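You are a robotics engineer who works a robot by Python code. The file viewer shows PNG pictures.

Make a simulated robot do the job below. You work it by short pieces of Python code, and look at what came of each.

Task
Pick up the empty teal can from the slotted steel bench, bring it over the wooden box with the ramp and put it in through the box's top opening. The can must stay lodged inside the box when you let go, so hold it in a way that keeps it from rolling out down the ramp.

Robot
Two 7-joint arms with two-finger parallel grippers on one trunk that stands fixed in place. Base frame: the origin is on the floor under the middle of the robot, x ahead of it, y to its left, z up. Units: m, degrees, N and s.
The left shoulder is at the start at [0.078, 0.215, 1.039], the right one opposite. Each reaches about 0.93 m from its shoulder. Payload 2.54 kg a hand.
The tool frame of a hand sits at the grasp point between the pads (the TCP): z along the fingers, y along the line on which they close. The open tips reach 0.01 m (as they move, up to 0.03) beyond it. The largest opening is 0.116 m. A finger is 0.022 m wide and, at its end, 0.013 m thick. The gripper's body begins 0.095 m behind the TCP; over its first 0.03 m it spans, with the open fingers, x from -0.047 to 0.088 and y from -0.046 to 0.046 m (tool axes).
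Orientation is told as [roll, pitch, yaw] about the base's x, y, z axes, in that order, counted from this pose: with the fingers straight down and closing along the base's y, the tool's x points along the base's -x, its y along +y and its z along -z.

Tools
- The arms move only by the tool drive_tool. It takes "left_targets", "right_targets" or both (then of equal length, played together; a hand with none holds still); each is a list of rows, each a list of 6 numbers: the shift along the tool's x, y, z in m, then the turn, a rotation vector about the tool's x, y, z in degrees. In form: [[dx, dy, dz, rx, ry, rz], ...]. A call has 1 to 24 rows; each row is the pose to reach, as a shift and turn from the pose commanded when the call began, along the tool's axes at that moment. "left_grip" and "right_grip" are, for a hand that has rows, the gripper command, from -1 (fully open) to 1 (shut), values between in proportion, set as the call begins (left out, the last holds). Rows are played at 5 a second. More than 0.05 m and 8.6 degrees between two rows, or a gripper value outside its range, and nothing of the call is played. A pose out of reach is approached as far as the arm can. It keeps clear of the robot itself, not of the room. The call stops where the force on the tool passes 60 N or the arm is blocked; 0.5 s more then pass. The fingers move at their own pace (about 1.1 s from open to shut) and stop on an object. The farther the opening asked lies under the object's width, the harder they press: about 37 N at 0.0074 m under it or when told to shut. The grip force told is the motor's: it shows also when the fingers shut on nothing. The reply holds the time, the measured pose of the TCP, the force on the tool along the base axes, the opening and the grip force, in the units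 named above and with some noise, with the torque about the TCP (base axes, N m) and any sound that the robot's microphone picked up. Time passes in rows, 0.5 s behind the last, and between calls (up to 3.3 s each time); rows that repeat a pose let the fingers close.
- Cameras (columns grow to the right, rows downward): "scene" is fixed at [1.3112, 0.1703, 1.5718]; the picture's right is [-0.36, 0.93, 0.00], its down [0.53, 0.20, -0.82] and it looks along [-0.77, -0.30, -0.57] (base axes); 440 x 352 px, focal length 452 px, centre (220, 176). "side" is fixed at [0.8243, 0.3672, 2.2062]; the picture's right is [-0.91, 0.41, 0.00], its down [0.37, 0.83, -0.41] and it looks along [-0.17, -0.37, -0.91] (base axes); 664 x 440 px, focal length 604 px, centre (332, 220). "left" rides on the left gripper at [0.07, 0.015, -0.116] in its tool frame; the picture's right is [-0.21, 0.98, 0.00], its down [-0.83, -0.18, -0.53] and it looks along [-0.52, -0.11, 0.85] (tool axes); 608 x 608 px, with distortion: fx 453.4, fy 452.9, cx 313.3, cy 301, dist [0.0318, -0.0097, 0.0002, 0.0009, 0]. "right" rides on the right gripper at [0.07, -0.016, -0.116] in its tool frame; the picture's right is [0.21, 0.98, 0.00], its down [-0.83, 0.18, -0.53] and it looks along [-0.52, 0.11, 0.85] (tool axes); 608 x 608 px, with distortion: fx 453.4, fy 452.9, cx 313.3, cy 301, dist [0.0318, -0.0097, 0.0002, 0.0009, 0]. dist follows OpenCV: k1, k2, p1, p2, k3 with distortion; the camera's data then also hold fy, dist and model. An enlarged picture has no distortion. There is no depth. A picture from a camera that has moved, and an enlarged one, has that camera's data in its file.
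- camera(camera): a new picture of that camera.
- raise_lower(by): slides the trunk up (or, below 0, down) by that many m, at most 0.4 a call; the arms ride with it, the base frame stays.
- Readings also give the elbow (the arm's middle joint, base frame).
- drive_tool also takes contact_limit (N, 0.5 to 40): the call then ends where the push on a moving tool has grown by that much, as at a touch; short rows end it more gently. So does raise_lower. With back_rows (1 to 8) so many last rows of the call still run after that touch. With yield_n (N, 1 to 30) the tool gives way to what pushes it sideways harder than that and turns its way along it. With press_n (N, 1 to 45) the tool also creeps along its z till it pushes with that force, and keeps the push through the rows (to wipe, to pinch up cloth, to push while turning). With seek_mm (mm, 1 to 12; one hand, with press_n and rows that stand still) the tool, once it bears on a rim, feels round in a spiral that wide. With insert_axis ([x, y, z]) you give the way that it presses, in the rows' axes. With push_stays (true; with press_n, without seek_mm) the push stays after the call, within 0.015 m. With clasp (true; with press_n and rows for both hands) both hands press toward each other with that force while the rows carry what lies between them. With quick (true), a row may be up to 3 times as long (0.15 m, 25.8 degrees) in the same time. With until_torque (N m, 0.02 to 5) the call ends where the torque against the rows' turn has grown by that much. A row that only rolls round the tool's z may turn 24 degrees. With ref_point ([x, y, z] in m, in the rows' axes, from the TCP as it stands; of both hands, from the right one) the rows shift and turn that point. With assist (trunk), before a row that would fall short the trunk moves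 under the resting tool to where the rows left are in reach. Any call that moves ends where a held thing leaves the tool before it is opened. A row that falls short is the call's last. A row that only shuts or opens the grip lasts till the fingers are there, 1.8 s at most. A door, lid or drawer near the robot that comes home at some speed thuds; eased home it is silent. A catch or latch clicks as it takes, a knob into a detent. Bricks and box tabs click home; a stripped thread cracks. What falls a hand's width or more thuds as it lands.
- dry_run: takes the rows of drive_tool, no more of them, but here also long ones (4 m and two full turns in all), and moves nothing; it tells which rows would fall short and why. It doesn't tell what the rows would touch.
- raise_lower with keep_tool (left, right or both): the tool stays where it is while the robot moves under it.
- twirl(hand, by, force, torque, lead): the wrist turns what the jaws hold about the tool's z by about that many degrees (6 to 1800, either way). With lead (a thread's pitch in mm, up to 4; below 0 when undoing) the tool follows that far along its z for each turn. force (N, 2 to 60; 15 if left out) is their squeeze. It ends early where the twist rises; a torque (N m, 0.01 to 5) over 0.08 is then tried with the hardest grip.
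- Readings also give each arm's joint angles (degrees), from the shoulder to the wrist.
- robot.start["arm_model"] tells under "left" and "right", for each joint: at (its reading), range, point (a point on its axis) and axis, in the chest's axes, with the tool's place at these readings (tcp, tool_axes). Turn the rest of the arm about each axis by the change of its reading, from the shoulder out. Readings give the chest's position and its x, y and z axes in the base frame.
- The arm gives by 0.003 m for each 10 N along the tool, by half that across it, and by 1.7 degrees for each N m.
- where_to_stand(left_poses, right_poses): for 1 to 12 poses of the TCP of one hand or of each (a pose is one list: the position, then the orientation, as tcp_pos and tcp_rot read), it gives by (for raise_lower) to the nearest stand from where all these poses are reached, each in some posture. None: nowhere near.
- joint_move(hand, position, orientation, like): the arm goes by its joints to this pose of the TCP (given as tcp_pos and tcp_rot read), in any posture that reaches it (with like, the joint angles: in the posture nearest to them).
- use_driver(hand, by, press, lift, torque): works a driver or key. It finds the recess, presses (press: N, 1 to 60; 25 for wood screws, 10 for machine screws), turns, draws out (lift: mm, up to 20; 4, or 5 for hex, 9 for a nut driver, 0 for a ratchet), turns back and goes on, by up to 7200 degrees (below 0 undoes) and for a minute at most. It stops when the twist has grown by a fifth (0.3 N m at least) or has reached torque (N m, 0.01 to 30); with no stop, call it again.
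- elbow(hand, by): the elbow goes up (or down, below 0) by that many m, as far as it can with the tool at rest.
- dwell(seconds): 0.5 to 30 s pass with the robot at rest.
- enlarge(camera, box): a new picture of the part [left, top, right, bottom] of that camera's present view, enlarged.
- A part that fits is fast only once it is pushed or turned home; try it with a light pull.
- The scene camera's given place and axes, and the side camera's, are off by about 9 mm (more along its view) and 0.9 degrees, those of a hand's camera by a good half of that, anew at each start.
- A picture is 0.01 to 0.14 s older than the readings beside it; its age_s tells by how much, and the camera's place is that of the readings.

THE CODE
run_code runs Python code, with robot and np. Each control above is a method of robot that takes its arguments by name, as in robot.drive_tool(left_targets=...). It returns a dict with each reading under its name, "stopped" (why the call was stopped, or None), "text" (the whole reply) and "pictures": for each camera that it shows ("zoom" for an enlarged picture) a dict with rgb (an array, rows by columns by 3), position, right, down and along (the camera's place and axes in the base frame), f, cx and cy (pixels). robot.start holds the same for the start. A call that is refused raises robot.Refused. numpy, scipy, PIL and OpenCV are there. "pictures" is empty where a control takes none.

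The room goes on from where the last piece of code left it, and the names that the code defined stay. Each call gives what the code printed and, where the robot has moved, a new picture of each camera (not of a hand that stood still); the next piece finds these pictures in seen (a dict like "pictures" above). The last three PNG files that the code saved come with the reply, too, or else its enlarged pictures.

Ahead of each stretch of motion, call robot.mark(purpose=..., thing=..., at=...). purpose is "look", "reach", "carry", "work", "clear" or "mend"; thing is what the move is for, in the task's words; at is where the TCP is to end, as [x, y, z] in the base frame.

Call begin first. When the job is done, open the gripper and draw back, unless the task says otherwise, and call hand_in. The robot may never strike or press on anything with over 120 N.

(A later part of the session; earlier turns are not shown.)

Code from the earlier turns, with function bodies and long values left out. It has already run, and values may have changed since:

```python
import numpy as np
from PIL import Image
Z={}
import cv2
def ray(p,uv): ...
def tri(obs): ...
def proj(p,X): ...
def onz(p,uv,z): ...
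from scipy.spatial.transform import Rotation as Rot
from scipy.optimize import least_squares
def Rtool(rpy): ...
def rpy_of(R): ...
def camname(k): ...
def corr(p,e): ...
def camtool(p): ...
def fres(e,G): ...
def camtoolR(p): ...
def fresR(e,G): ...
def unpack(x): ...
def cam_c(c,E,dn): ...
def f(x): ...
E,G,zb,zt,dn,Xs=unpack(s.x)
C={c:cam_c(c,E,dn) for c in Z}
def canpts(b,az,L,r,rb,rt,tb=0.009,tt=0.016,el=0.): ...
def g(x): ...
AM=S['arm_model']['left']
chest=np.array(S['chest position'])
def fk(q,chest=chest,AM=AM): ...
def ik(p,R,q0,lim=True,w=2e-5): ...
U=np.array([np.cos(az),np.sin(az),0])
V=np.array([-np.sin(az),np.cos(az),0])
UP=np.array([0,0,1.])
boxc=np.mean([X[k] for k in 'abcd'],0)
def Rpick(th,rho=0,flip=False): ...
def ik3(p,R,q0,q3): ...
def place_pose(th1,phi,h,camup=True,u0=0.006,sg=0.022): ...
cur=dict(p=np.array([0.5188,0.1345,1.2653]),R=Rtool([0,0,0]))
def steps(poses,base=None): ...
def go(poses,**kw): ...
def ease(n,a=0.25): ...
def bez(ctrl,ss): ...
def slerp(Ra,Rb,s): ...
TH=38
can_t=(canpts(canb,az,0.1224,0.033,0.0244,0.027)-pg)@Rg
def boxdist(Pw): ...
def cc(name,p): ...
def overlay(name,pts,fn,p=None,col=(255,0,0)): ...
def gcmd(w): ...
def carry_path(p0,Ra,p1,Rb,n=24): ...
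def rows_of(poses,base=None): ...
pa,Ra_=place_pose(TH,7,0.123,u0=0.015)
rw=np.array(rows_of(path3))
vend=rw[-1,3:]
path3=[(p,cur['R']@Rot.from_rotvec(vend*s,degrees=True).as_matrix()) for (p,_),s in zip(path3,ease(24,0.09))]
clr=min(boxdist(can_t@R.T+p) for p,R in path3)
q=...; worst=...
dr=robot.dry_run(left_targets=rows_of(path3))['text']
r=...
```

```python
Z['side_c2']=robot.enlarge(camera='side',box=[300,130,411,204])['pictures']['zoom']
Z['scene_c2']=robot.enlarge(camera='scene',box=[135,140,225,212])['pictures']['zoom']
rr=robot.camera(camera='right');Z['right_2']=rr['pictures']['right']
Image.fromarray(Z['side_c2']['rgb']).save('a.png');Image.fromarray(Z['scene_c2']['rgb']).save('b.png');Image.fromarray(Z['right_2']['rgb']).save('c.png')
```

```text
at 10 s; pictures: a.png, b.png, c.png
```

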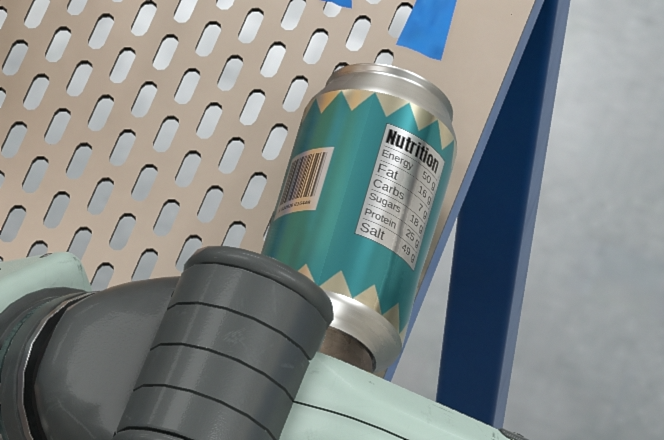

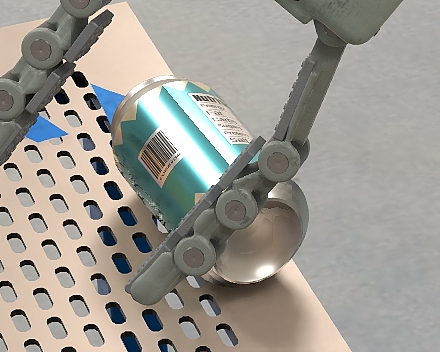

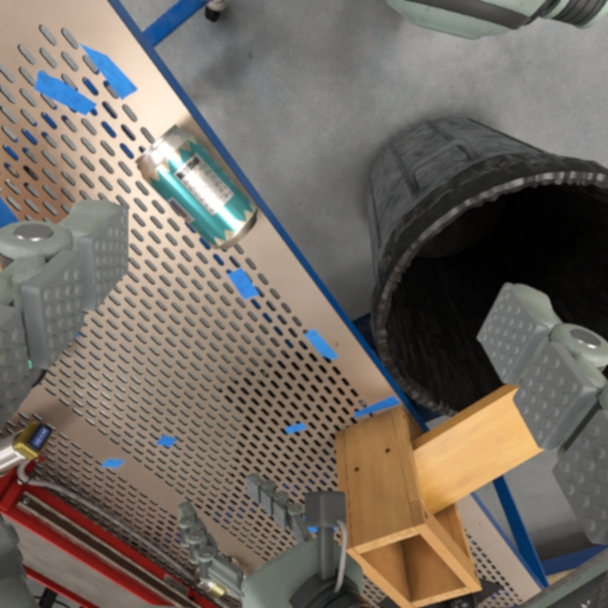

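```python
n2=robot.enlarge(camera='side',box=[300,130,411,204])['pictures']['zoom']
a_=cv2.cvtColor(Z['side_c2']['rgb'],cv2.COLOR_RGB2GRAY).astype(np.float32)[110:270,270:450];b_=cv2.cvtColor(n2['rgb'],cv2.COLOR_RGB2GRAY).astype(np.float32)[110:270,270:450]
print(cv2.phaseCorrelate(a_,b_),np.abs(a_-b_).mean())
Z['side_c2']=n2
Z['right_c2']=robot.enlarge(camera='right',box=[115,105,280,270])['pictures']['zoom']
Z['scene_c2']=robot.enlarge(camera='scene',box=[135,140,225,212])['pictures']['zoom']
```

```text
((0.011893919623162219, -0.00330724145371164), 0.994374191098743) 0.78065974
at 10 s; pictures: 055_zoom.png, 056_zoom.png, 057_zoom.png
```

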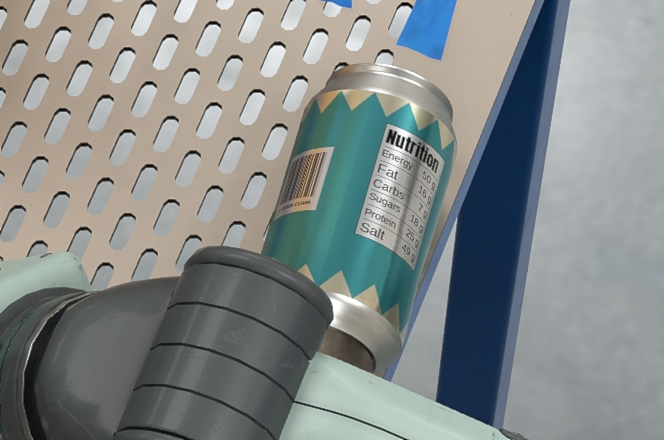

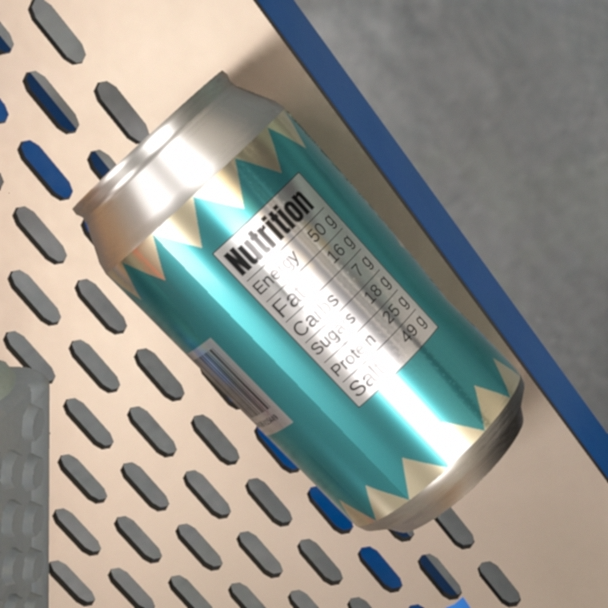

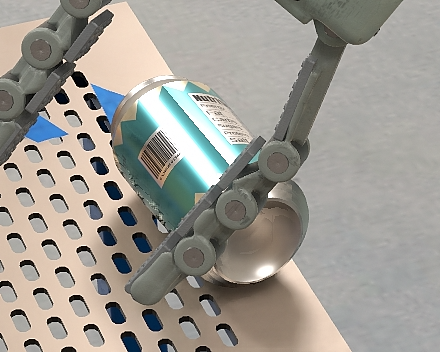

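```python
for c in ['side_c2','right_c2','scene_c2']: C[c]=corr(Z[c],E[camname(c)])
sil={
'side_c2':[(332,73),(360,63),(400,68),(435,84),(451,103),(456,152),(430,243),(402,335),(388,367),(308,102),(285,172),(263,245)],
'right_c2':[(75,209),(148,137),(223,71),(290,112),(400,238),(521,378),(519,430),(480,478),(410,528),(365,528),(240,410),(108,275)],
'scene_c2':[(165,74),(135,84),(114,115),(111,150),(125,180),(200,85),(225,105),(308,220),(295,260),(250,284)]}
def g2(x): return g(np.r_[x[:4],0.1224,0.0328,0.0244,0.0267,0.0091,0.0181,x[4]])
b0=onz(C['scene_c2'],(256,240),0.922);print(b0)
s2=least_squares(g2,np.r_[b0,np.radians(-130),0],x_scale=1e-3,loss='soft_l1')
print(s2.x[:3].round(4),np.degrees(s2.x[3:]).round(1),s2.fun.round(1))
canb2=s2.x[:3].copy();az2=s2.x[3];A2=np.array([np.cos(az2),np.sin(az2),0]);print('top',canb2+A2*0.1224)
for c in sil:
    im=Z[c]['rgb'].copy()
    for u in proj(C[c],canpts(canb2,az2,0.1224,0.0328,0.0244,0.0267,0.0091,0.0181,s2.x[4])): cv2.circle(im,tuple(int(round(v)) for v in u),1,(255,0,0),-1)
    Image.fromarray(im).save(c+'_fit.png')
e1=onz(C['right_c2'],(257,0),zb);e2=onz(C['right_c2'],(608,483),zb);print('edge',e1,e2,(canb2-e2)@U,(canb2+A2*0.1224-e2)@U)
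```

```text
[ 0.51684605 -0.22661397  0.922     ]
[ 0.5178 -0.2262  0.9192] [-130.2    1.3] [ 0.7 -0.  -0.2  0.3 -0.  -0.3 -0.4 -0.8 -0.1  1.   0.2 -0.2 -1.2 -1.5
  0.   0.9  0.5  0.1  0.7 -0.4 -0.4 -0.2  0.3 -0.3  1.2  1.8  0.2  1.2
  0.1 -0.1 -0.6 -0.1  1.4 -1.8]
top [ 0.43879872 -0.31971363  0.91921203]
edge [ 0.40537546 -0.30011394  0.88901692] [ 0.52553087 -0.18126335  0.88901692] 0.026271643300826205 0.03629228132792393
at 10 s; pictures: side_c2_fit.png, right_c2_fit.png, scene_c2_fit.png
```

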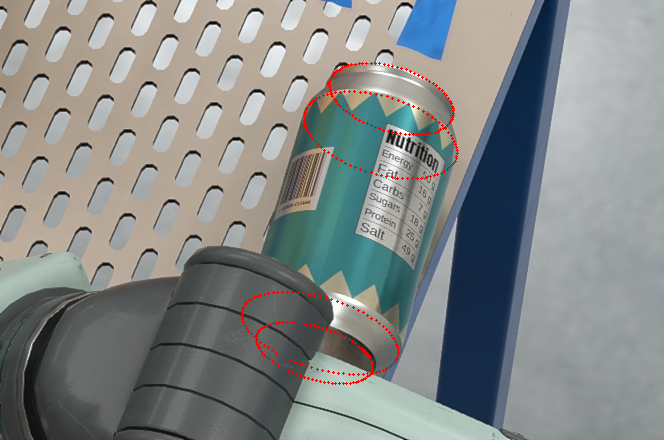

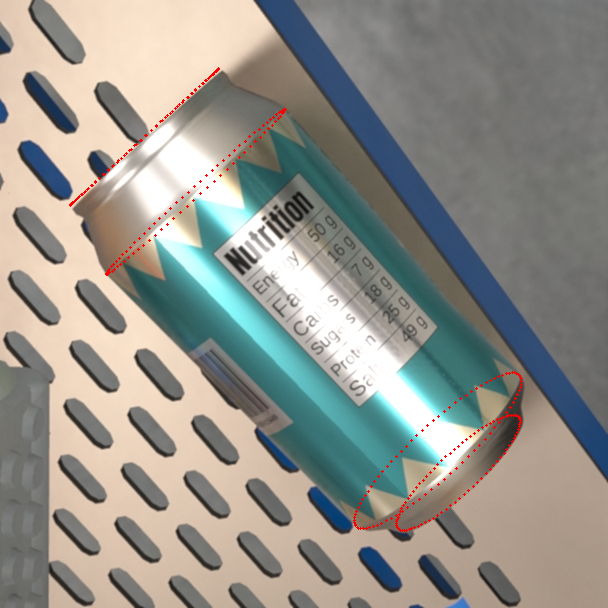

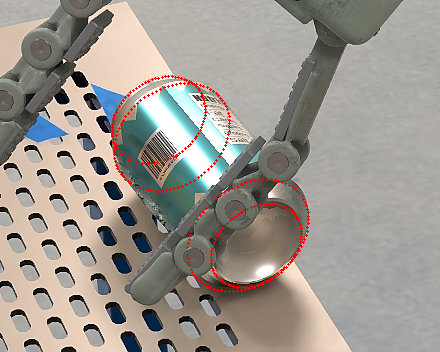

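```python
TH=42;SG=0.026;ZG=0.013
A2e=A2*np.cos(np.radians(1.3))+UP*np.sin(np.radians(1.3));V2=np.array([-A2[1],A2[0],0]);W2=np.cross(A2e,V2)
z=A2e*np.sin(np.radians(TH))-W2*np.cos(np.radians(TH))
Rg2=Rot.from_rotvec(A2e*np.radians(-6)).as_matrix()@np.stack([np.cross(V2,z),V2,z],1)
pg2=canb2+A2e*SG-Rg2[:,2]*ZG;ppre2=pg2-Rg2[:,2]*0.085
print('V2',V2,'y axis',Rg2[:,1].round(3),pg2.round(4),rpy_of(Rg2).round(1))
def swing_spin(Ra,Rb,turns=0):
    za,zb_=Ra[:,2],Rb[:,2];ax=np.cross(za,zb_);sw=ax/np.linalg.norm(ax)*np.arccos(za@zb_)
    Rs=Rot.from_rotvec(sw).as_matrix()@Ra;sp=Rot.from_matrix(Rs.T@Rb).as_rotvec()[2]+2*np.pi*turns
    print('swing',np.degrees(np.linalg.norm(sw)).round(1),'spin',np.degrees(sp).round(1))
    return lambda s,t=None: Rot.from_rotvec(sw*s).as_matrix()@Ra@Rot.from_rotvec([0,0,sp*(s if t is None else t)]).as_matrix()
fR=swing_spin(cur['R'],Rg2,-1)
n=24;ss=ease(n,0.25)
pts=bez([cur['p'],ppre2-Rg2[:,2]*0.06+np.array([0,-0.02,0.02]),ppre2],ss)
path4=[(p,fR(s,t)) for p,s,t in zip(pts,ss,ease(n,0.18))]
grip_pts=np.array([[x,y,z] for x in(-.012,.012) for y in(-.083,-.058,.058,.083) for z in(.012,-.02,-.05,-.07)]+[[x,y,z] for x in(-.047,.095) for y in(-.046,0,.046) for z in(-.095,-.145)])
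canW=canpts(canb2,az2,0.1224,0.033,0.0244,0.027)
from scipy.spatial.distance import cdist
print(steps(path4).max(0))
q=np.array(r['left_joint angles'])
for p,R in path4+[(pg2,Rg2)]:
    q,e=ik(p,R,q);W=grip_pts@R.T+p
    print(p.round(3),q.round(0),round(e,4),'low',W[:,2].min().round(3),'box',boxdist(W).round(3),'can',cdist(W,canW).min().round(3),fk(q)[2][5].round(2))
qg2=q.copy()
print(robot.dry_run(left_targets=rows_of(path4))['text'])
rw=np.array(rows_of(path4));print(np.linalg.norm(np.diff(rw[:,3:],axis=0),axis=1).max(),rw[-1])
```

```text
V2 [ 0.76375034 -0.64551175  0.        ] y axis [ 0.758 -0.644 -0.105] [ 0.5076 -0.2399  0.9292] [  -8.2  -43.  -124.7]
swing 53.6 spin -241.5
[1.22184265e-02 1.26268283e+01]
[ 0.726 -0.178  1.112] [ 118.   -6. -100.   36.  -56.   64. -128.] 0.0 low 1.052 box 0.12 can 0.23 [ 0.63 -0.06  1.29]
[ 0.723 -0.179  1.111] [ 118.   -6. -101.   37.  -55.   65. -124.] 0.0 low 1.05 box 0.127 can 0.228 [ 0.63 -0.06  1.29]
[ 0.718 -0.179  1.109] [ 118.   -6. -101.   37.  -54.   65. -118.] 0.0 low 1.047 box 0.137 can 0.226 [ 0.63 -0.06  1.29]
[ 0.712 -0.18   1.107] [ 118.   -6. -101.   37.  -52.   66. -108.] 0.0 low 1.045 box 0.144 can 0.207 [ 0.63 -0.05  1.29]
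[ 0.703 -0.18   1.103] [ 118.   -6. -102.   37.  -50.   68.  -97.] 0.0 low 1.042 box 0.15 can 0.185 [ 0.63 -0.05  1.29]
[ 0.693 -0.181  1.099] [ 118.   -6. -102.   38.  -47.   69.  -86.] 0.0 low 1.041 box 0.16 can 0.166 [ 0.63 -0.05  1.29]
[ 0.682 -0.182  1.093] [ 118.   -6. -103.   38.  -45.   71.  -74.] 0.0 low 1.043 box 0.163 can 0.152 [ 0.64 -0.05  1.28]
[ 0.671 -0.184  1.088] [ 118.   -6. -103.   38.  -42.   72.  -63.] 0.0 low 1.048 box 0.156 can 0.142 [ 0.64 -0.05  1.28]
[ 0.66  -0.185  1.083] [ 118.   -6. -104.   38.  -39.   74.  -52.] 0.0 low 1.055 box 0.152 can 0.135 [ 0.64 -0.05  1.28]
[ 0.649 -0.186  1.077] [ 118.   -6. -105.   38.  -37.   76.  -40.] 0.0 low 1.059 box 0.151 can 0.129 [ 0.64 -0.05  1.27]
[ 0.639 -0.187  1.071] [ 118.   -6. -106.   38.  -34.   77.  -29.] 0.0 low 1.04 box 0.147 can 0.129 [ 0.64 -0.06  1.27]
[ 0.628 -0.188  1.065] [ 117.   -6. -107.   38.  -31.   79.  -17.] 0.0 low 1.023 box 0.149 can 0.131 [ 0.64 -0.06  1.26]
[ 0.618 -0.189  1.059] [ 117.   -7. -108.   38.  -28.   80.   -6.] 0.0 low 1.008 box 0.156 can 0.13 [ 0.64 -0.06  1.25]
[ 0.608 -0.19   1.052] [ 117.   -7. -109.   38.  -26.   82.    5.] 0.0 low 0.995 box 0.163 can 0.128 [ 0.65 -0.06  1.24]
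[ 0.598 -0.192  1.045] [ 116.   -7. -110.   38.  -23.   83.   17.] 0.0 low 0.986 box 0.149 can 0.125 [ 0.65 -0.06  1.24]
[ 0.589 -0.193  1.037] [ 116.   -8. -112.   38.  -20.   85.   28.] 0.0 low 0.978 box 0.135 can 0.114 [ 0.65 -0.07  1.23]
[ 0.58  -0.194  1.029] [ 115.   -9. -113.   37.  -18.   87.   39.] 0.0 low 0.971 box 0.128 can 0.1 [ 0.65 -0.07  1.22]
[ 0.571 -0.195  1.02 ] [ 114.   -9. -114.   37.  -15.   88.   51.] 0.0 low 0.968 box 0.128 can 0.089 [ 0.66 -0.07  1.2 ]
[ 0.564 -0.197  1.012] [ 113.  -10. -116.   36.  -13.   90.   62.] 0.0 low 0.968 box 0.132 can 0.082 [ 0.66 -0.08  1.19]
[ 0.558 -0.198  1.005] [ 113.  -11. -117.   35.  -10.   92.   73.] 0.0 low 0.972 box 0.137 can 0.077 [ 0.66 -0.08  1.18]
[ 0.555 -0.199  0.999] [ 112.  -12. -119.   34.   -9.   93.   82.] 0.0 low 0.976 box 0.144 can 0.072 [ 0.66 -0.08  1.17]
[ 0.552 -0.199  0.994] [ 111.  -13. -120.   33.   -7.   94.   89.] 0.0 low 0.975 box 0.147 can 0.07 [ 0.67 -0.09  1.17]
[ 0.551 -0.2    0.992] [ 111.  -13. -120.   32.   -7.   95.   93.] 0.0 low 0.968 box 0.146 can 0.068 [ 0.67 -0.09  1.16]
[ 0.55  -0.2    0.991] [ 111.  -14. -120.   32.   -7.   95.   94.] 0.0 low 0.965 box 0.146 can 0.068 [ 0.67 -0.09  1.16]
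[ 0.508 -0.24   0.929] [ 110.  -13. -121.   47.   -7.   80.   95.] 0.0 low 0.904 box 0.204 can 0.027 [ 0.63 -0.13  1.1 ]
every row is in reach
15.770489717766763 [ 2.07107321e-01  5.06232826e-02  3.29975078e-02 -1.00862326e+02
 -6.26680908e+01 -2.02000641e+02]
at 10 s; pictures: scene, side
```

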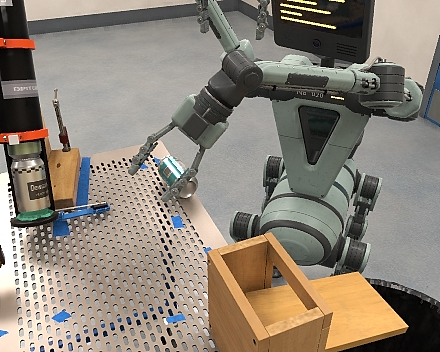

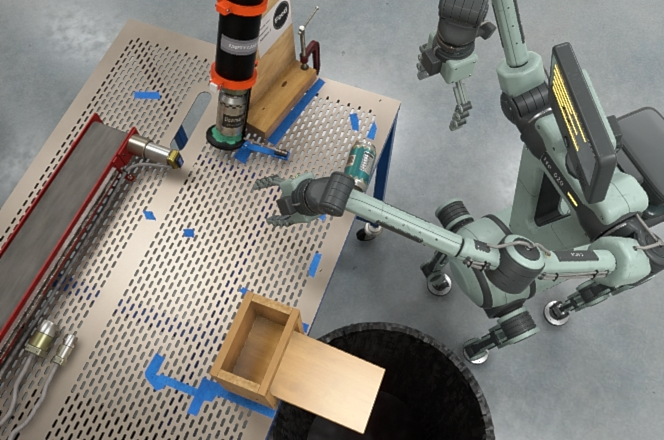

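```python
def place_pose2(phi,rim_u,rim_z,th1=TH,sg=SG,zg=ZG,v=0.):
    a=UP*np.cos(np.radians(phi))-U*np.sin(np.radians(phi))
    rim=np.array([boxc[0],boxc[1],rim_z])+U*rim_u+V*v
    R=Rpick(90-th1+phi,0,True)
    return rim+a*(0.1224-sg)-R[:,2]*zg,R
ok=True
for pz in [place_pose2(11,0,1.099),place_pose2(6,0.006,0.974)]:
    q,e=ik(*pz,np.array([117,12,-103,24,-40,61,-35.]));print(q.round(0),e);ok&=e<1e-3
if ok:
    robot.mark(purpose='mend',thing='empty teal can',at=pg2.round(4).tolist())
    r=go(path4,left_grip=-1,quick=True)
    Z['left_pre2']=overlay('left',canpts(canb2,az2,0.1224,0.0328,0.0244,0.0267,0.0091,0.0181,s2.x[4])[::2],'pre2.png')
```

```text
[ 118.   15. -104.   29.  -41.   60.  -34.] 3.973483945863226e-06
[ 112.   19. -108.   42.  -43.   50.  -31.] 1.005290719948864e-05
time: 15.2
left_tcp_pos: [0.5489, -0.2013, 0.9901]
left_tcp_rot: [-8.3, -43.1, -124.5]
left_contact_force: [-0.3, -0.1, 0.1]
left_ft_torque: [0.0, 0.01, 0.01]
left_width: 0.1157
left_gripper_force: 0.1
left_joint angles: [110.2, -13.5, -119.9, 31.8, -7.1, 94.7, 94.0]
left_elbow: [0.3978, 0.1152, 1.1472]
right_tcp_pos: [0.3693, -0.1739, 1.2655]
right_tcp_rot: [0.0, 0.0, 0.0]
right_contact_force: [0.3, 1.0, -0.1]
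right_ft_torque: [0.03, -0.01, 0.01]
right_width: 0.1161
right_gripper_force: 0.0
right_joint angles: [168.7, 30.8, -123.3, 82.1, -29.0, 115.1, -134.9]
right_elbow: [0.1502, -0.3788, 1.3412]
left joints allow a turn about the tool's z of: [270.0, -80.0]
trunk travel left (down, up): [-0.276, 0.014]
chest position: [0.0468, -0.0008, 1.0388]
chest axes: [[1.0, 0.0, 0.0002], [0.0, 1.0, -0.0001], [-0.0002, 0.0001, 1.0]]
cmd [ 0.5502 -0.1997  0.9907] [  -8.2  -43.  -124.7]
at 15 s; pictures: scene, left, side, pre2.png
```

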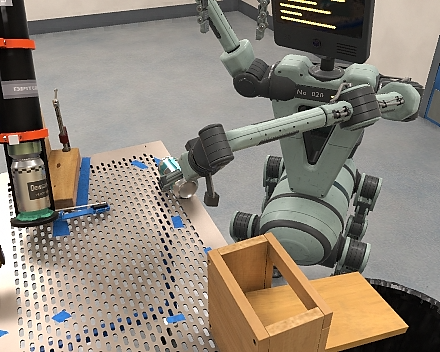

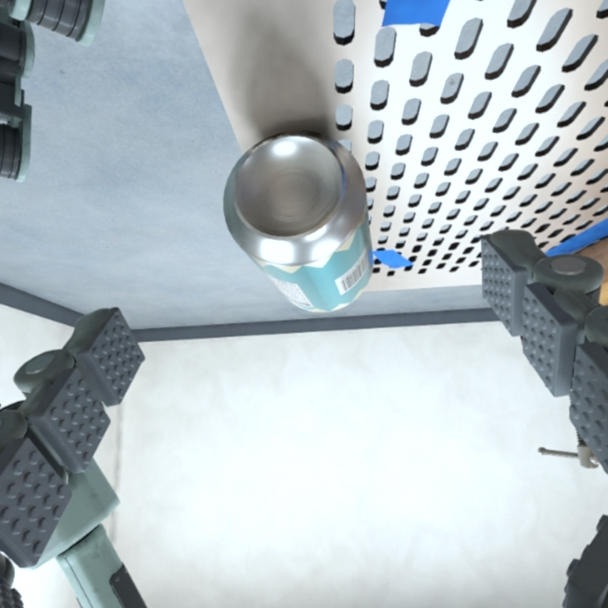

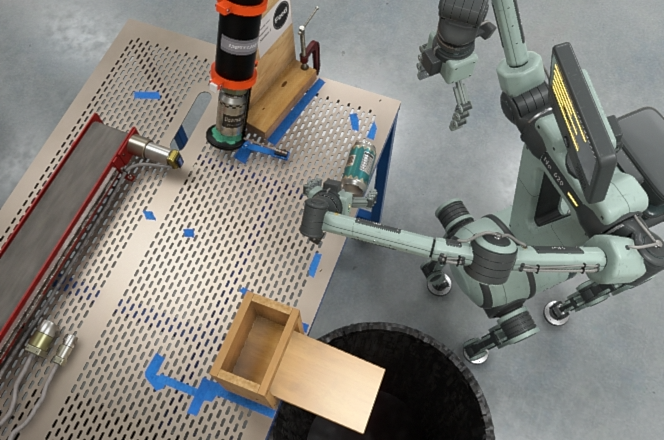

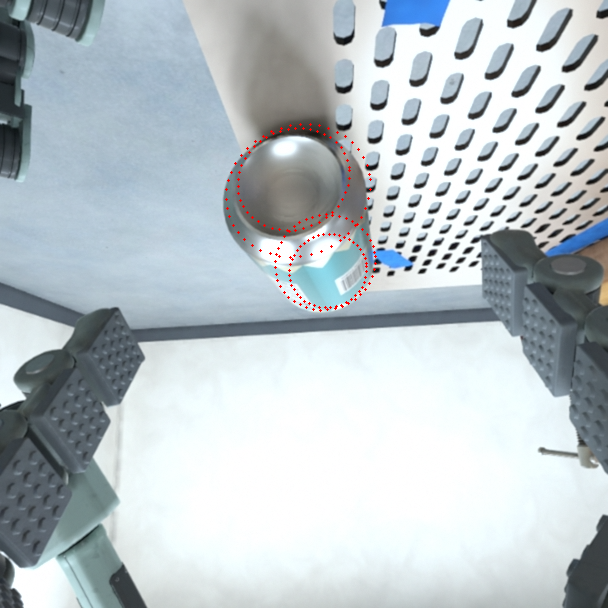

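```python
pg2c=pg2+np.array([0,0.0005,0.0012])
p0=cur['p'].copy()
r=go([(p0+(pg2c-p0)*s,Rg2) for s in ease(6,0.35)])
if r['stopped'] is None and np.linalg.norm(np.array(r['left_tcp_pos'])-pg2c)<0.0035:
    r=go([(pg2c,Rg2)],left_grip=gcmd(0.0600))
```

```text
time: 16.7
left_tcp_pos: [0.5055, -0.2405, 0.9286]
left_tcp_rot: [-8.1, -43.1, -124.7]
left_contact_force: [-0.3, 0.1, 0.4]
left_ft_torque: [0.01, 0.0, -0.02]
left_width: 0.1157
left_gripper_force: 0.1
left_joint angles: [109.4, -12.4, -119.6, 46.9, -8.3, 80.2, 95.2]
left_elbow: [0.3973, 0.124, 1.1409]
right_tcp_pos: [0.3695, -0.174, 1.2654]
right_tcp_rot: [0.0, 0.0, 0.0]
right_contact_force: [0.1, 0.0, 0.4]
right_ft_torque: [0.0, 0.0, 0.0]
right_width: 0.1161
right_gripper_force: 0.0
right_joint angles: [168.7, 30.8, -123.3, 82.1, -29.0, 115.1, -134.9]
right_elbow: [0.1502, -0.3788, 1.3412]
left joints allow a turn about the tool's z of: [280.0, -90.0]
trunk travel left (down, up): [-0.276, 0.014]
chest position: [0.0469, -0.0009, 1.0388]
chest axes: [[1.0, 0.0, 0.0], [0.0, 1.0, -0.0001], [0.0, 0.0001, 1.0]]
cmd [ 0.5076 -0.2394  0.9304] [  -8.2  -43.  -124.7]
time: 18.0
left_tcp_pos: [0.5056, -0.2405, 0.9288]
left_tcp_rot: [-8.1, -43.1, -124.7]
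left_contact_force: [-0.4, -0.1, -0.7]
left_mean force: [-0.07, 0.13, 0.17]
left_ft_torque: [-0.04, 0.04, 0.01]
left_width: 0.0643
left_gripper_force: 13.9
left_joint angles: [109.4, -12.4, -119.6, 46.9, -8.3, 80.2, 95.2]
left_elbow: [0.399, 0.1231, 1.1429]
right_tcp_pos: [0.3695, -0.174, 1.2654]
right_tcp_rot: [0.0, 0.0, 0.0]
right_contact_force: [0.2, 0.1, 0.3]
right_mean force: [0.06, 0.14, -0.12]
right_ft_torque: [0.03, -0.01, -0.02]
right_width: 0.1161
right_gripper_force: 0.0
right_joint angles: [168.7, 30.8, -123.3, 82.1, -29.0, 115.1, -134.9]
right_elbow: [0.1502, -0.3788, 1.3412]
left joints allow a turn about the tool's z of: [280.0, -90.0]
trunk travel left (down, up): [-0.276, 0.014]
chest position: [0.0469, -0.0009, 1.0387]
chest axes: [[1.0, 0.0, 0.0], [0.0, 1.0, 0.0], [0.0, 0.0, 1.0]]
cmd [ 0.5076 -0.2394  0.9304] [  -8.2  -43.  -124.7]
at 18 s; pictures: scene, left, side
```

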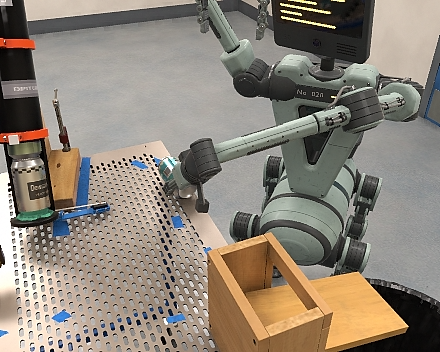

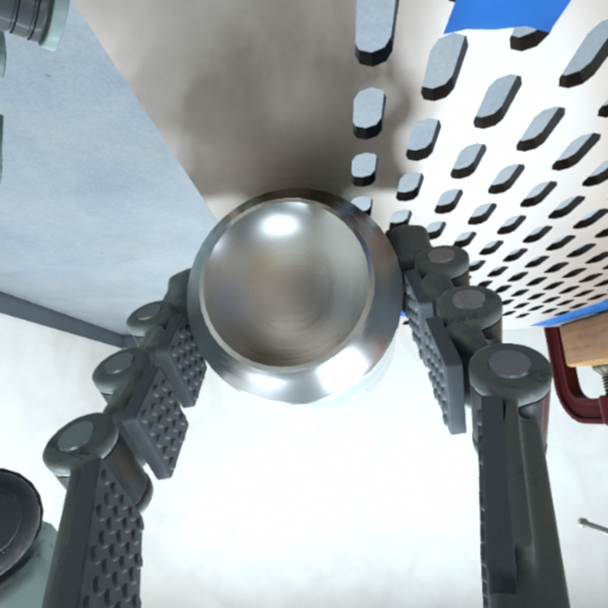

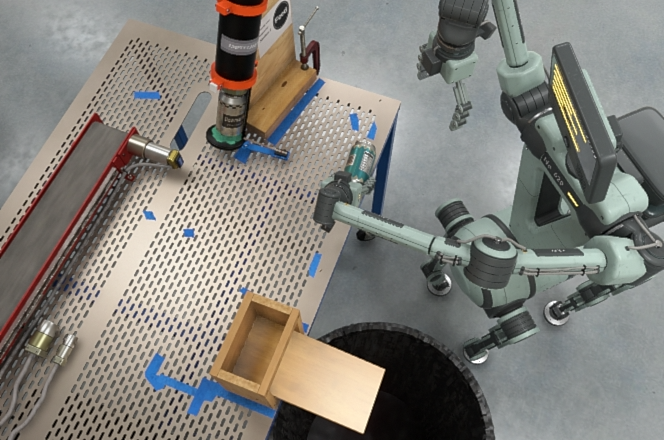

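```python
cur['p']=cur['p']+np.array([-0.0017,-0.0012,-0.0012])
Z['left_g3']=robot.camera(camera='left')['pictures']['left']
Z['side_g3']=robot.enlarge(camera='side',box=[300,130,411,204])['pictures']['zoom']
Z['right_g3']=robot.enlarge(camera='right',box=[115,105,315,305])['pictures']['zoom']
Z['left_g3z']=robot.enlarge(camera='left',box=[140,150,460,470])['pictures']['zoom']
```

```text
at 18 s; pictures: 067_zoom.png, 068_zoom.png, 069_zoom.png
```

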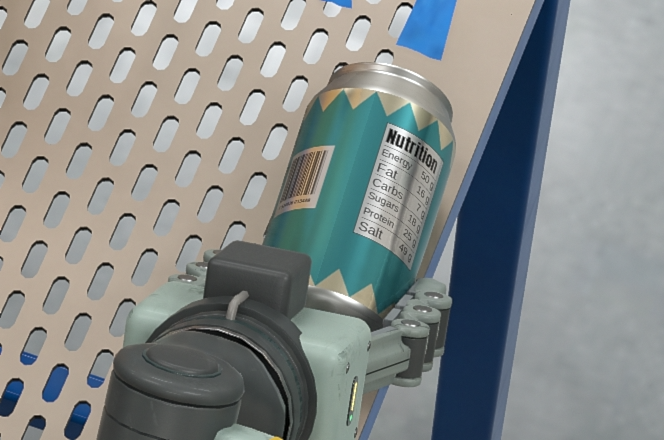

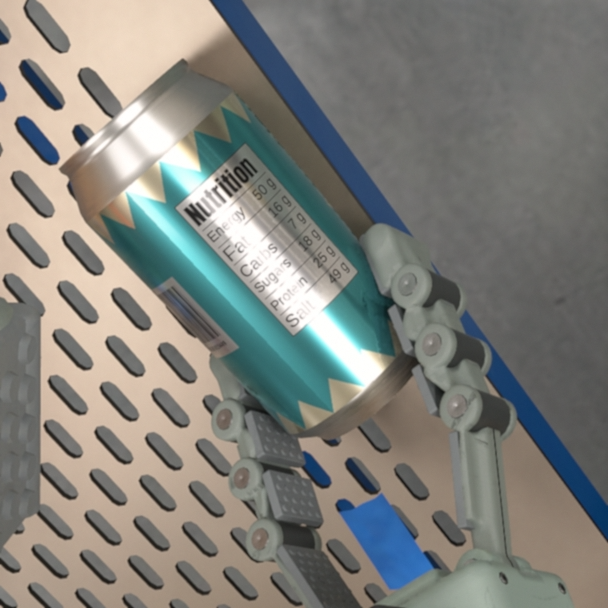

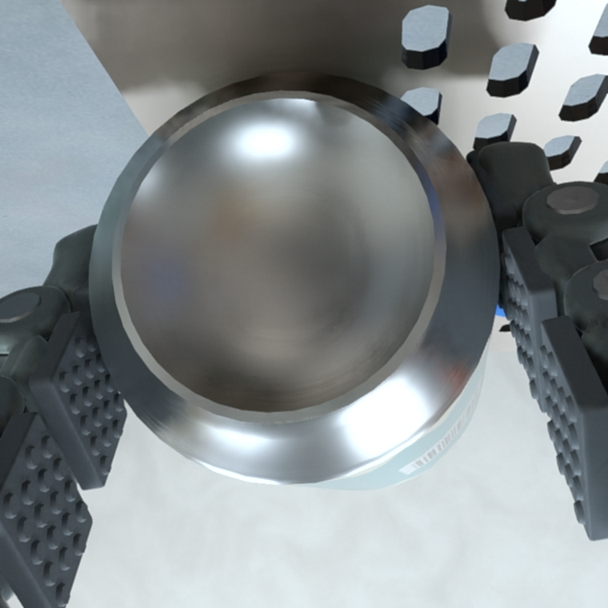

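```python
pg_meas=np.array(r['left_tcp_pos']);Rg_meas=Rtool(r['left_tcp_rot'])
can_t=(canpts(canb2,az2,0.1224,0.033,0.0244,0.027,0.0091,0.0181,s2.x[4])-pg_meas)@Rg_meas
print('bottom in tool',((canb2-pg_meas)@Rg_meas).round(4),'axis',(A2e@Rg_meas).round(3))
robot.mark(purpose='carry',thing='empty teal can',at=place_pose2(6,0.006,0.974)[0].round(4).tolist())
p0=cur['p'].copy()
pts=bez([p0,p0+UP*0.035,p0+UP*0.06+np.array([0.018,0.0,0])],ease(5,0.4))
r=go([(p,Rg2) for p in pts],left_grip=gcmd(0.0568))
```

```text
bottom in tool [ 0.0202  0.0011 -0.006 ] axis [-0.742 -0.001  0.67 ]
time: 19.5
left_tcp_pos: [0.5246, -0.2417, 0.9905]
left_tcp_rot: [-8.0, -43.1, -124.7]
left_contact_force: [-0.1, -0.3, -0.9]
left_ft_torque: [0.02, -0.01, -0.04]
left_width: 0.0619
left_gripper_force: 21.4
left_joint angles: [110.8, -16.4, -117.4, 33.5, -7.8, 91.1, 97.2]
left_elbow: [0.3909, 0.1, 1.1456]
right_tcp_pos: [0.3695, -0.174, 1.2654]
right_tcp_rot: [0.0, 0.0, 0.0]
right_contact_force: [0.1, 0.1, 0.0]
right_ft_torque: [-0.01, 0.01, -0.01]
right_width: 0.1161
right_gripper_force: 0.0
right_joint angles: [168.7, 30.8, -123.3, 82.1, -29.0, 115.1, -134.9]
right_elbow: [0.1502, -0.3788, 1.3412]
left joints allow a turn about the tool's z of: [280.0, -80.0]
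trunk travel left (down, up): [-0.276, 0.014]
chest position: [0.0469, -0.0009, 1.0387]
chest axes: [[1.0, 0.0, 0.0], [0.0, 1.0, 0.0], [0.0, 0.0, 1.0]]
cmd [ 0.5239 -0.2406  0.9892] [  -8.2  -43.  -124.7]
at 20 s; pictures: scene, left, side
```

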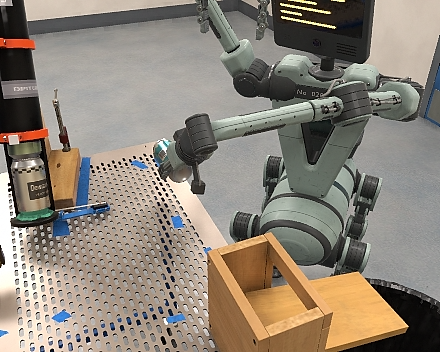

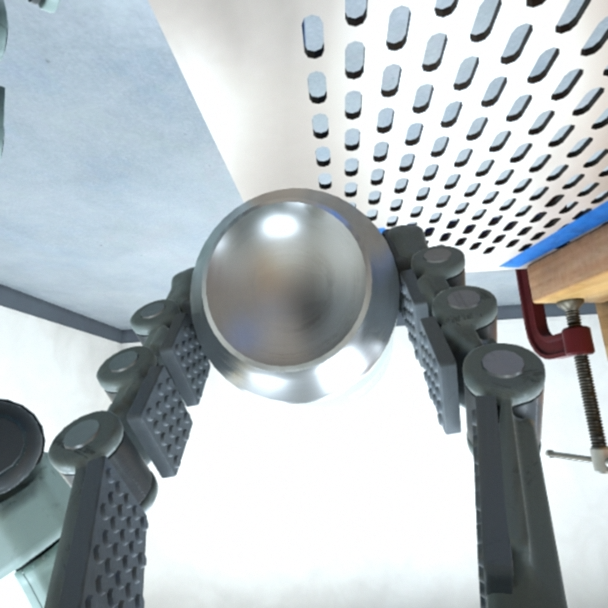

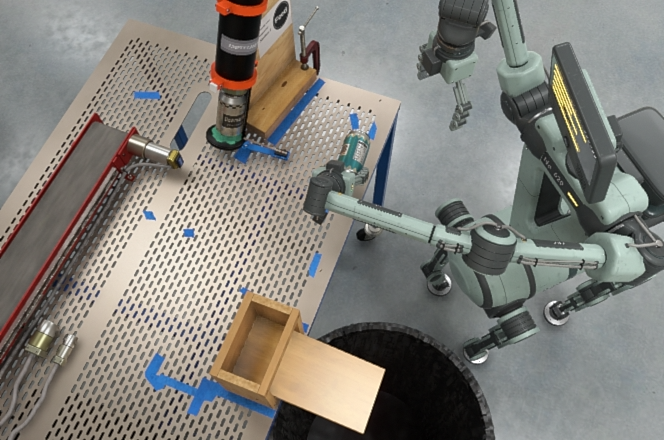

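```python
Z['right_g4']=robot.enlarge(camera='right',box=[105,150,325,370])['pictures']['zoom']
Z['side_g4']=robot.enlarge(camera='side',box=[298,120,409,194])['pictures']['zoom']
Z['left_g4z']=robot.enlarge(camera='left',box=[140,150,460,470])['pictures']['zoom']
bt=np.array([0.0202,0.0,-0.006]);at=np.array([-0.742,0,0.670])
def place3(phi,rim_u,rim_z,v=0.):
    ang=np.degrees(np.arctan2(-at[0],at[2]))
    R=Rpick(ang+phi,0,True)
    rim=np.array([boxc[0],boxc[1],rim_z])+U*rim_u+V*v
    return rim-R@(bt+at*0.1224),R
pa,Ra_=place3(10,0.0,1.101)
n=24;ss=ease(n,0.22)
pts=bez([cur['p'],cur['p']+np.array([0.08,0.0,0.06]),np.array([0.72,-0.13,1.22]),pa+np.array([-0.04,-0.05,0.03]),pa],ss)
fR=swing_spin(cur['R'],Ra_,0)
for nm,path in dict(geo=[(p,slerp(cur['R'],Ra_,s)) for p,s in zip(pts,ss)],ss=[(p,fR(s)) for p,s in zip(pts,ss)]).items():
    print(nm,steps(path).max(0));q=np.array(r['left_joint angles'])
    for p,R in path[1::2]:
        q,e=ik(p,R,q);W=np.r_[can_t,grip_pts]@R.T+p
        print(p.round(3),q.round(0),round(e,4),'low',W[:,2].min().round(3),'box',boxdist(W).round(3),'ytilt',np.degrees(np.arcsin(R[2,1])).round(0),fk(q)[2][5].round(2))
```

```text
swing 68.5 spin 122.1
geo [0.02853261 7.09504519]
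[ 0.532 -0.24   0.996] [ 111.  -19. -118.   28.   -9.   94.   95.] 0.0 low 0.953 box 0.189 ytilt -4.0 [ 0.65 -0.13  1.17]
[ 0.556 -0.235  1.017] [107. -23. -94.  14. -37. 103.  91.] 0.0043 low 0.968 box 0.174 ytilt 1.0 [ 0.65 -0.13  1.2 ]
[ 0.591 -0.218  1.053] [111. -23. -91.  11. -47. 103.  79.] 0.0161 low 0.992 box 0.152 ytilt 8.0 [ 0.65 -0.11  1.25]
[ 0.627 -0.193  1.089] [115. -23. -92.   7. -51. 103.  65.] 0.0228 low 1.016 box 0.141 ytilt 14.0 [ 0.64 -0.09  1.3 ]
[ 0.66  -0.162  1.123] [118. -21. -93.   7. -55. 100.  51.] 0.0242 low 1.037 box 0.143 ytilt 18.0 [ 0.64 -0.07  1.33]
[ 0.693 -0.126  1.154] [120. -18. -94.   7. -58.  96.  37.] 0.0211 low 1.057 box 0.114 ytilt 21.0 [ 0.64 -0.03  1.36]
[ 0.725 -0.086  1.179] [121. -14. -95.   7. -60.  91.  23.] 0.015 low 1.075 box 0.083 ytilt 20.0 [0.64 0.01 1.38]
[ 0.756 -0.043  1.199] [121. -10. -94.   7. -61.  86.   8.] 0.0075 low 1.091 box 0.069 ytilt 17.0 [0.65 0.06 1.39]
[0.787 0.004 1.21 ] [120.  -5. -93.   7. -60.  81.  -8.] 0.0003 low 1.103 box 0.029 ytilt 12.0 [0.67 0.11 1.38]
[0.815 0.048 1.212] [118.  -3. -90.   2. -58.  77. -27.] 0.0037 low 1.106 box 0.033 ytilt 6.0 [0.69 0.17 1.36]
[0.833 0.074 1.205] [116.   0. -88.   2. -55.  73. -38.] 0.0047 low 1.1 box 0.027 ytilt 2.0 [0.7  0.21 1.34]
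[0.839 0.082 1.201] [115.   1. -87.   2. -54.  72. -42.] 0.0047 low 1.096 box 0.023 ytilt -0.0 [0.7  0.22 1.33]
ss [0.02853261 7.47723062]
[ 0.532 -0.24   0.996] [ 111.  -17. -117.   32.   -8.   92.   95.] 0.0 low 0.954 box 0.188 ytilt -3.0 [ 0.65 -0.13  1.17]
[ 0.556 -0.235  1.017] [ 112.  -18. -117.   26.  -10.   93.   88.] 0.0 low 0.974 box 0.171 ytilt 4.0 [ 0.65 -0.11  1.19]
[ 0.591 -0.218  1.053] [ 113.  -18. -117.   18.  -12.   95.   75.] 0.0 low 1.004 box 0.136 ytilt 17.0 [ 0.66 -0.09  1.23]
[ 0.627 -0.193  1.089] [ 113.  -19. -117.    8.  -14.   97.   60.] 0.0002 low 1.032 box 0.114 ytilt 28.0 [ 0.67 -0.05  1.27]
[ 0.66  -0.162  1.123] [ 116.  -16. -118.    7.  -15.   95.   46.] 0.0017 low 1.055 box 0.106 ytilt 37.0 [ 0.67 -0.01  1.3 ]
[ 0.693 -0.126  1.154] [ 118.  -13. -118.    7.  -17.   92.   32.] 0.0027 low 1.072 box 0.112 ytilt 41.0 [0.68 0.03 1.33]
[ 0.725 -0.086  1.179] [ 119.   -9. -118.    7.  -19.   88.   17.] 0.003 low 1.086 box 0.073 ytilt 39.0 [0.68 0.07 1.35]
[ 0.756 -0.043  1.199] [ 120.   -6. -118.    7.  -21.   84.    2.] 0.0025 low 1.097 box 0.067 ytilt 32.0 [0.68 0.11 1.36]
[0.787 0.004 1.21 ] [ 119.   -2. -118.    7.  -23.   79.  -14.] 0.0011 low 1.105 box 0.037 ytilt 22.0 [0.69 0.15 1.36]
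[0.815 0.048 1.212] [ 117.   -1. -118.    2.  -23.   77.  -30.] 0.0012 low 1.106 box 0.032 ytilt 10.0 [0.69 0.19 1.35]
[0.833 0.074 1.205] [ 116.    1. -118.    2.  -23.   73.  -39.] 0.0037 low 1.1 box 0.027 ytilt 3.0 [0.7  0.22 1.34]
[0.839 0.082 1.201] [ 115.    1. -118.    2.  -23.   72.  -43.] 0.0047 low 1.096 box 0.023 ytilt 0.0 [0.7  0.22 1.33]
at 20 s; pictures: 072_zoom.png, 073_zoom.png, 074_zoom.png
```

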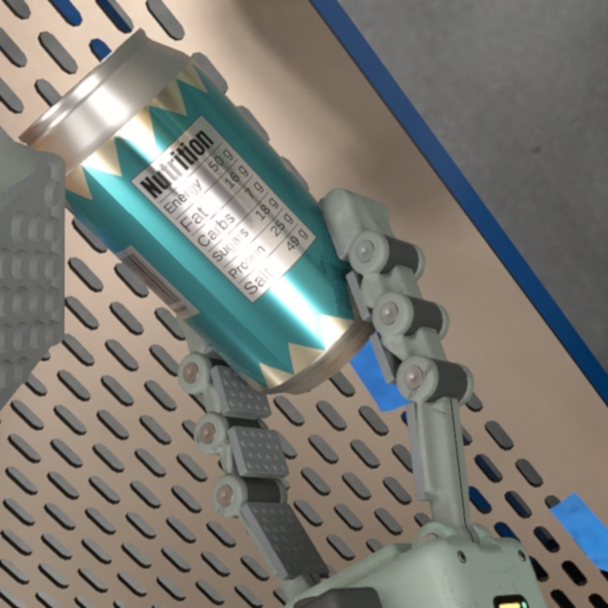

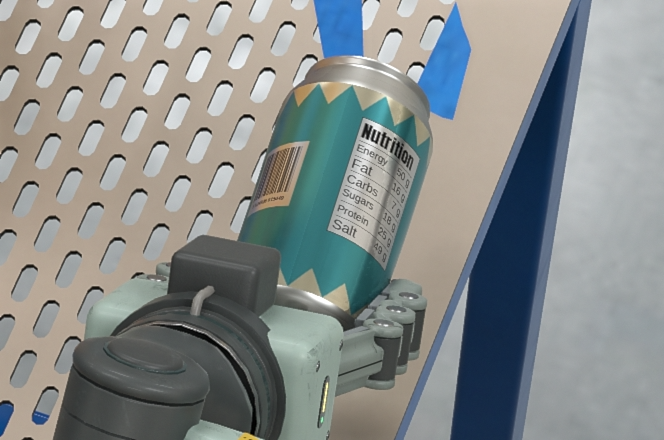

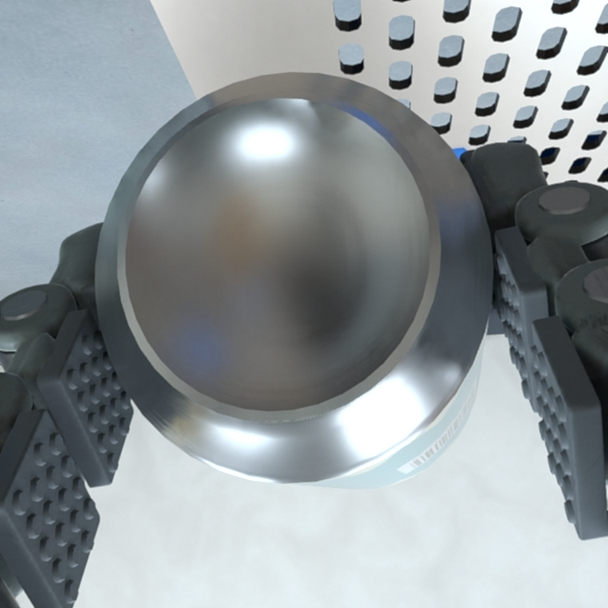

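```python
sh=chest+np.array(AM['point'][1])
pa,Ra_=place3(11,0.0,1.099)
w0=cur['p']-0.235*cur['R'][:,2];w1=pa-0.235*Ra_[:,2]
print(np.linalg.norm(w0-sh),np.linalg.norm(w1-sh))
fR=swing_spin(cur['R'],Ra_,0)
ws=bez([w0,w0+np.array([-0.005,0.05,0.11]),w1+np.array([-0.05,-0.11,0.06]),w1],ss)
path5=[]
for w,s in zip(ws,ss):
    R=slerp(fR(s),slerp(cur['R'],Ra_,s),0.3);path5.append((w+0.235*R[:,2],R))
print(steps(path5).max(0));q=np.array(r['left_joint angles'])
for p,R in path5:
    q,e=ik(p,R,q);W=np.r_[can_t,grip_pts]@R.T+p
    print(p.round(3),q.round(0),round(e,4),'low',W[:,2].min().round(3),'box',boxdist(W).round(3),'ytilt',np.degrees(np.arcsin(R[2,1])).round(0),'rh',cdist(W,[[0.37,-0.1,1.26],[0.37,-0.25,1.26],[0.42,-0.174,1.36]]).min().round(2))
rw=np.array(rows_of(path5));print(np.linalg.norm(np.diff(rw[:,3:],axis=0),axis=1).max())
print(robot.dry_run(left_targets=rows_of(path5))['text'])
```

```text
0.6718936517181779 0.6784382138801373
swing 69.2 spin 122.6
[0.03022252 7.42494424]
[ 0.525 -0.24   0.991] [ 111.  -16. -117.   34.   -8.   91.   97.] 0.0 low 0.948 box 0.192 ytilt -5.0 rh 0.23
[ 0.528 -0.238  0.995] [ 112.  -16. -117.   34.   -8.   90.   95.] 0.0 low 0.952 box 0.19 ytilt -4.0 rh 0.22
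[ 0.534 -0.234  1.001] [ 113.  -15. -117.   35.   -9.   90.   93.] 0.0 low 0.958 box 0.184 ytilt -1.0 rh 0.22
[ 0.542 -0.227  1.01 ] [ 114.  -14. -117.   36.  -10.   89.   89.] 0.0 low 0.965 box 0.177 ytilt 3.0 rh 0.21
[ 0.553 -0.218  1.021] [ 116.  -12. -116.   37.  -12.   87.   84.] 0.0 low 0.973 box 0.163 ytilt 9.0 rh 0.21
[ 0.568 -0.205  1.034] [ 117.  -10. -116.   39.  -14.   86.   78.] 0.0 low 0.981 box 0.144 ytilt 14.0 rh 0.2
[ 0.583 -0.192  1.047] [ 119.   -8. -116.   40.  -16.   84.   72.] 0.0 low 0.989 box 0.128 ytilt 19.0 rh 0.21
[ 0.599 -0.177  1.059] [ 120.   -6. -115.   41.  -18.   82.   66.] 0.0 low 0.997 box 0.116 ytilt 24.0 rh 0.21
[ 0.615 -0.161  1.072] [ 121.   -4. -115.   42.  -21.   81.   60.] 0.0 low 1.004 box 0.109 ytilt 28.0 rh 0.22
[ 0.632 -0.144  1.085] [ 122.   -2. -115.   43.  -23.   79.   53.] 0.0 low 1.01 box 0.098 ytilt 32.0 rh 0.23
[ 0.65  -0.127  1.098] [ 123.    0. -114.   43.  -25.   77.   47.] 0.0 low 1.017 box 0.094 ytilt 34.0 rh 0.24
[ 0.668 -0.109  1.111] [ 124.    2. -114.   43.  -27.   76.   40.] 0.0 low 1.024 box 0.101 ytilt 35.0 rh 0.24
[ 0.686 -0.09   1.124] [ 124.    4. -114.   43.  -29.   74.   33.] 0.0 low 1.032 box 0.08 ytilt 35.0 rh 0.25
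[ 0.705 -0.07   1.137] [ 124.    6. -113.   42.  -31.   72.   26.] 0.0 low 1.04 box 0.055 ytilt 34.0 rh 0.26
[ 0.723 -0.05   1.15 ] [ 124.    8. -113.   42.  -33.   70.   19.] 0.0 low 1.048 box 0.035 ytilt 31.0 rh 0.28
[ 0.741 -0.029  1.162] [ 124.    9. -112.   40.  -34.   69.   12.] 0.0 low 1.058 box 0.034 ytilt 28.0 rh 0.29
[ 0.759 -0.008  1.173] [ 124.   11. -111.   39.  -36.   67.    4.] 0.0 low 1.067 box 0.04 ytilt 24.0 rh 0.31
[0.778 0.014 1.182] [ 123.   12. -110.   37.  -37.   65.   -4.] 0.0 low 1.076 box 0.014 ytilt 19.0 rh 0.33
[0.795 0.035 1.19 ] [ 122.   13. -109.   35.  -38.   63.  -13.] 0.0 low 1.084 box 0.01 ytilt 14.0 rh 0.35
[0.811 0.053 1.195] [ 121.   14. -108.   33.  -39.   62.  -20.] 0.0 low 1.089 box 0.016 ytilt 9.0 rh 0.37
[0.823 0.067 1.197] [ 120.   14. -107.   31.  -39.   61.  -26.] 0.0 low 1.092 box 0.019 ytilt 5.0 rh 0.38
[0.831 0.076 1.198] [ 119.   14. -106.   30.  -39.   60.  -30.] 0.0 low 1.093 box 0.02 ytilt 2.0 rh 0.39
[0.836 0.082 1.199] [ 118.   14. -105.   29.  -39.   59.  -33.] 0.0 low 1.094 box 0.02 ytilt 1.0 rh 0.4
[0.838 0.084 1.199] [ 118.   14. -105.   29.  -39.   59.  -34.] 0.0 low 1.094 box 0.02 ytilt -0.0 rh 0.4
7.448902069612777
every row is in reach
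at 20 s; pictures: scene, side
```

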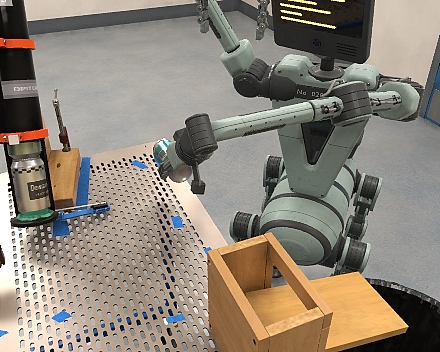

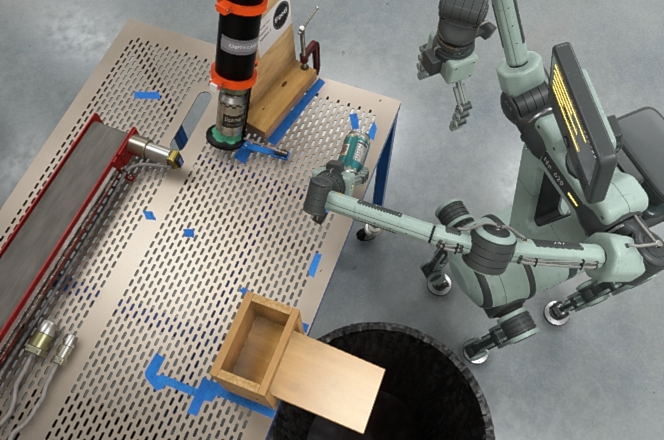

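```python
path5=[]
for w,s in zip(ws,ss):
    R=slerp(fR(s),slerp(cur['R'],Ra_,s),0.3);b=np.sin(np.pi*s**1.5)
    path5.append((w+0.235*R[:,2]+b*np.array([-0.006,0.002,0.036]),R))
q=np.array(r['left_joint angles']);j4=[];worst=0
for p,R in path5:
    q,e=ik(p,R,q);j4.append(q[3]);worst=max(worst,e)
clr=[boxdist(np.r_[can_t,grip_pts]@R.T+p) for p,R in path5]
print(steps(path5).max(0),np.round(j4),np.round(clr,3),worst)
dr=robot.dry_run(left_targets=rows_of(path5))['text'];print(dr)
if 'every row' in dr and min(clr)>0.018 and min(j4)>22: r=go(path5)
```

```text
[0.03032949 7.42494424] [34. 34. 35. 36. 37. 38. 39. 40. 40. 39. 39. 38. 37. 36. 35. 34. 33. 32.
 31. 30. 29. 29. 29. 29.] [0.192 0.19  0.185 0.177 0.163 0.146 0.133 0.125 0.119 0.114 0.119 0.118
 0.094 0.074 0.067 0.068 0.056 0.032 0.03  0.029 0.026 0.023 0.021 0.02 ] 1.4294352569280714e-06
every row is in reach
time: 24.6
left_tcp_pos: [0.84, 0.0829, 1.1996]
left_tcp_rot: [-0.5, 58.8, 135.0]
left_contact_force: [0.0, 0.9, -0.2]
left_ft_torque: [-0.01, 0.0, -0.03]
left_width: 0.0619
left_gripper_force: 21.4
left_joint angles: [118.0, 13.8, -105.3, 27.5, -39.3, 59.4, -34.3]
left_elbow: [0.3862, 0.2803, 1.1988]
right_tcp_pos: [0.3695, -0.174, 1.2654]
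right_tcp_rot: [0.0, 0.0, 0.0]
right_contact_force: [-0.4, 0.3, 0.3]
right_ft_torque: [0.0, -0.02, 0.04]
right_width: 0.1161
right_gripper_force: 0.1
right_joint angles: [168.7, 30.8, -123.2, 82.1, -29.1, 115.1, -134.9]
right_elbow: [0.148, -0.38, 1.3422]
left joints allow a turn about the tool's z of: [140.0, -210.0]
trunk travel left (down, up): [-0.276, 0.014]
chest position: [0.0469, -0.0008, 1.0388]
chest axes: [[1.0, 0.0, 0.0], [0.0, 1.0, -0.0001], [0.0, 0.0001, 1.0]]
cmd [0.8379 0.0836 1.1987] [ -0.   58.9 135.1]
at 25 s; pictures: scene, left, side
```

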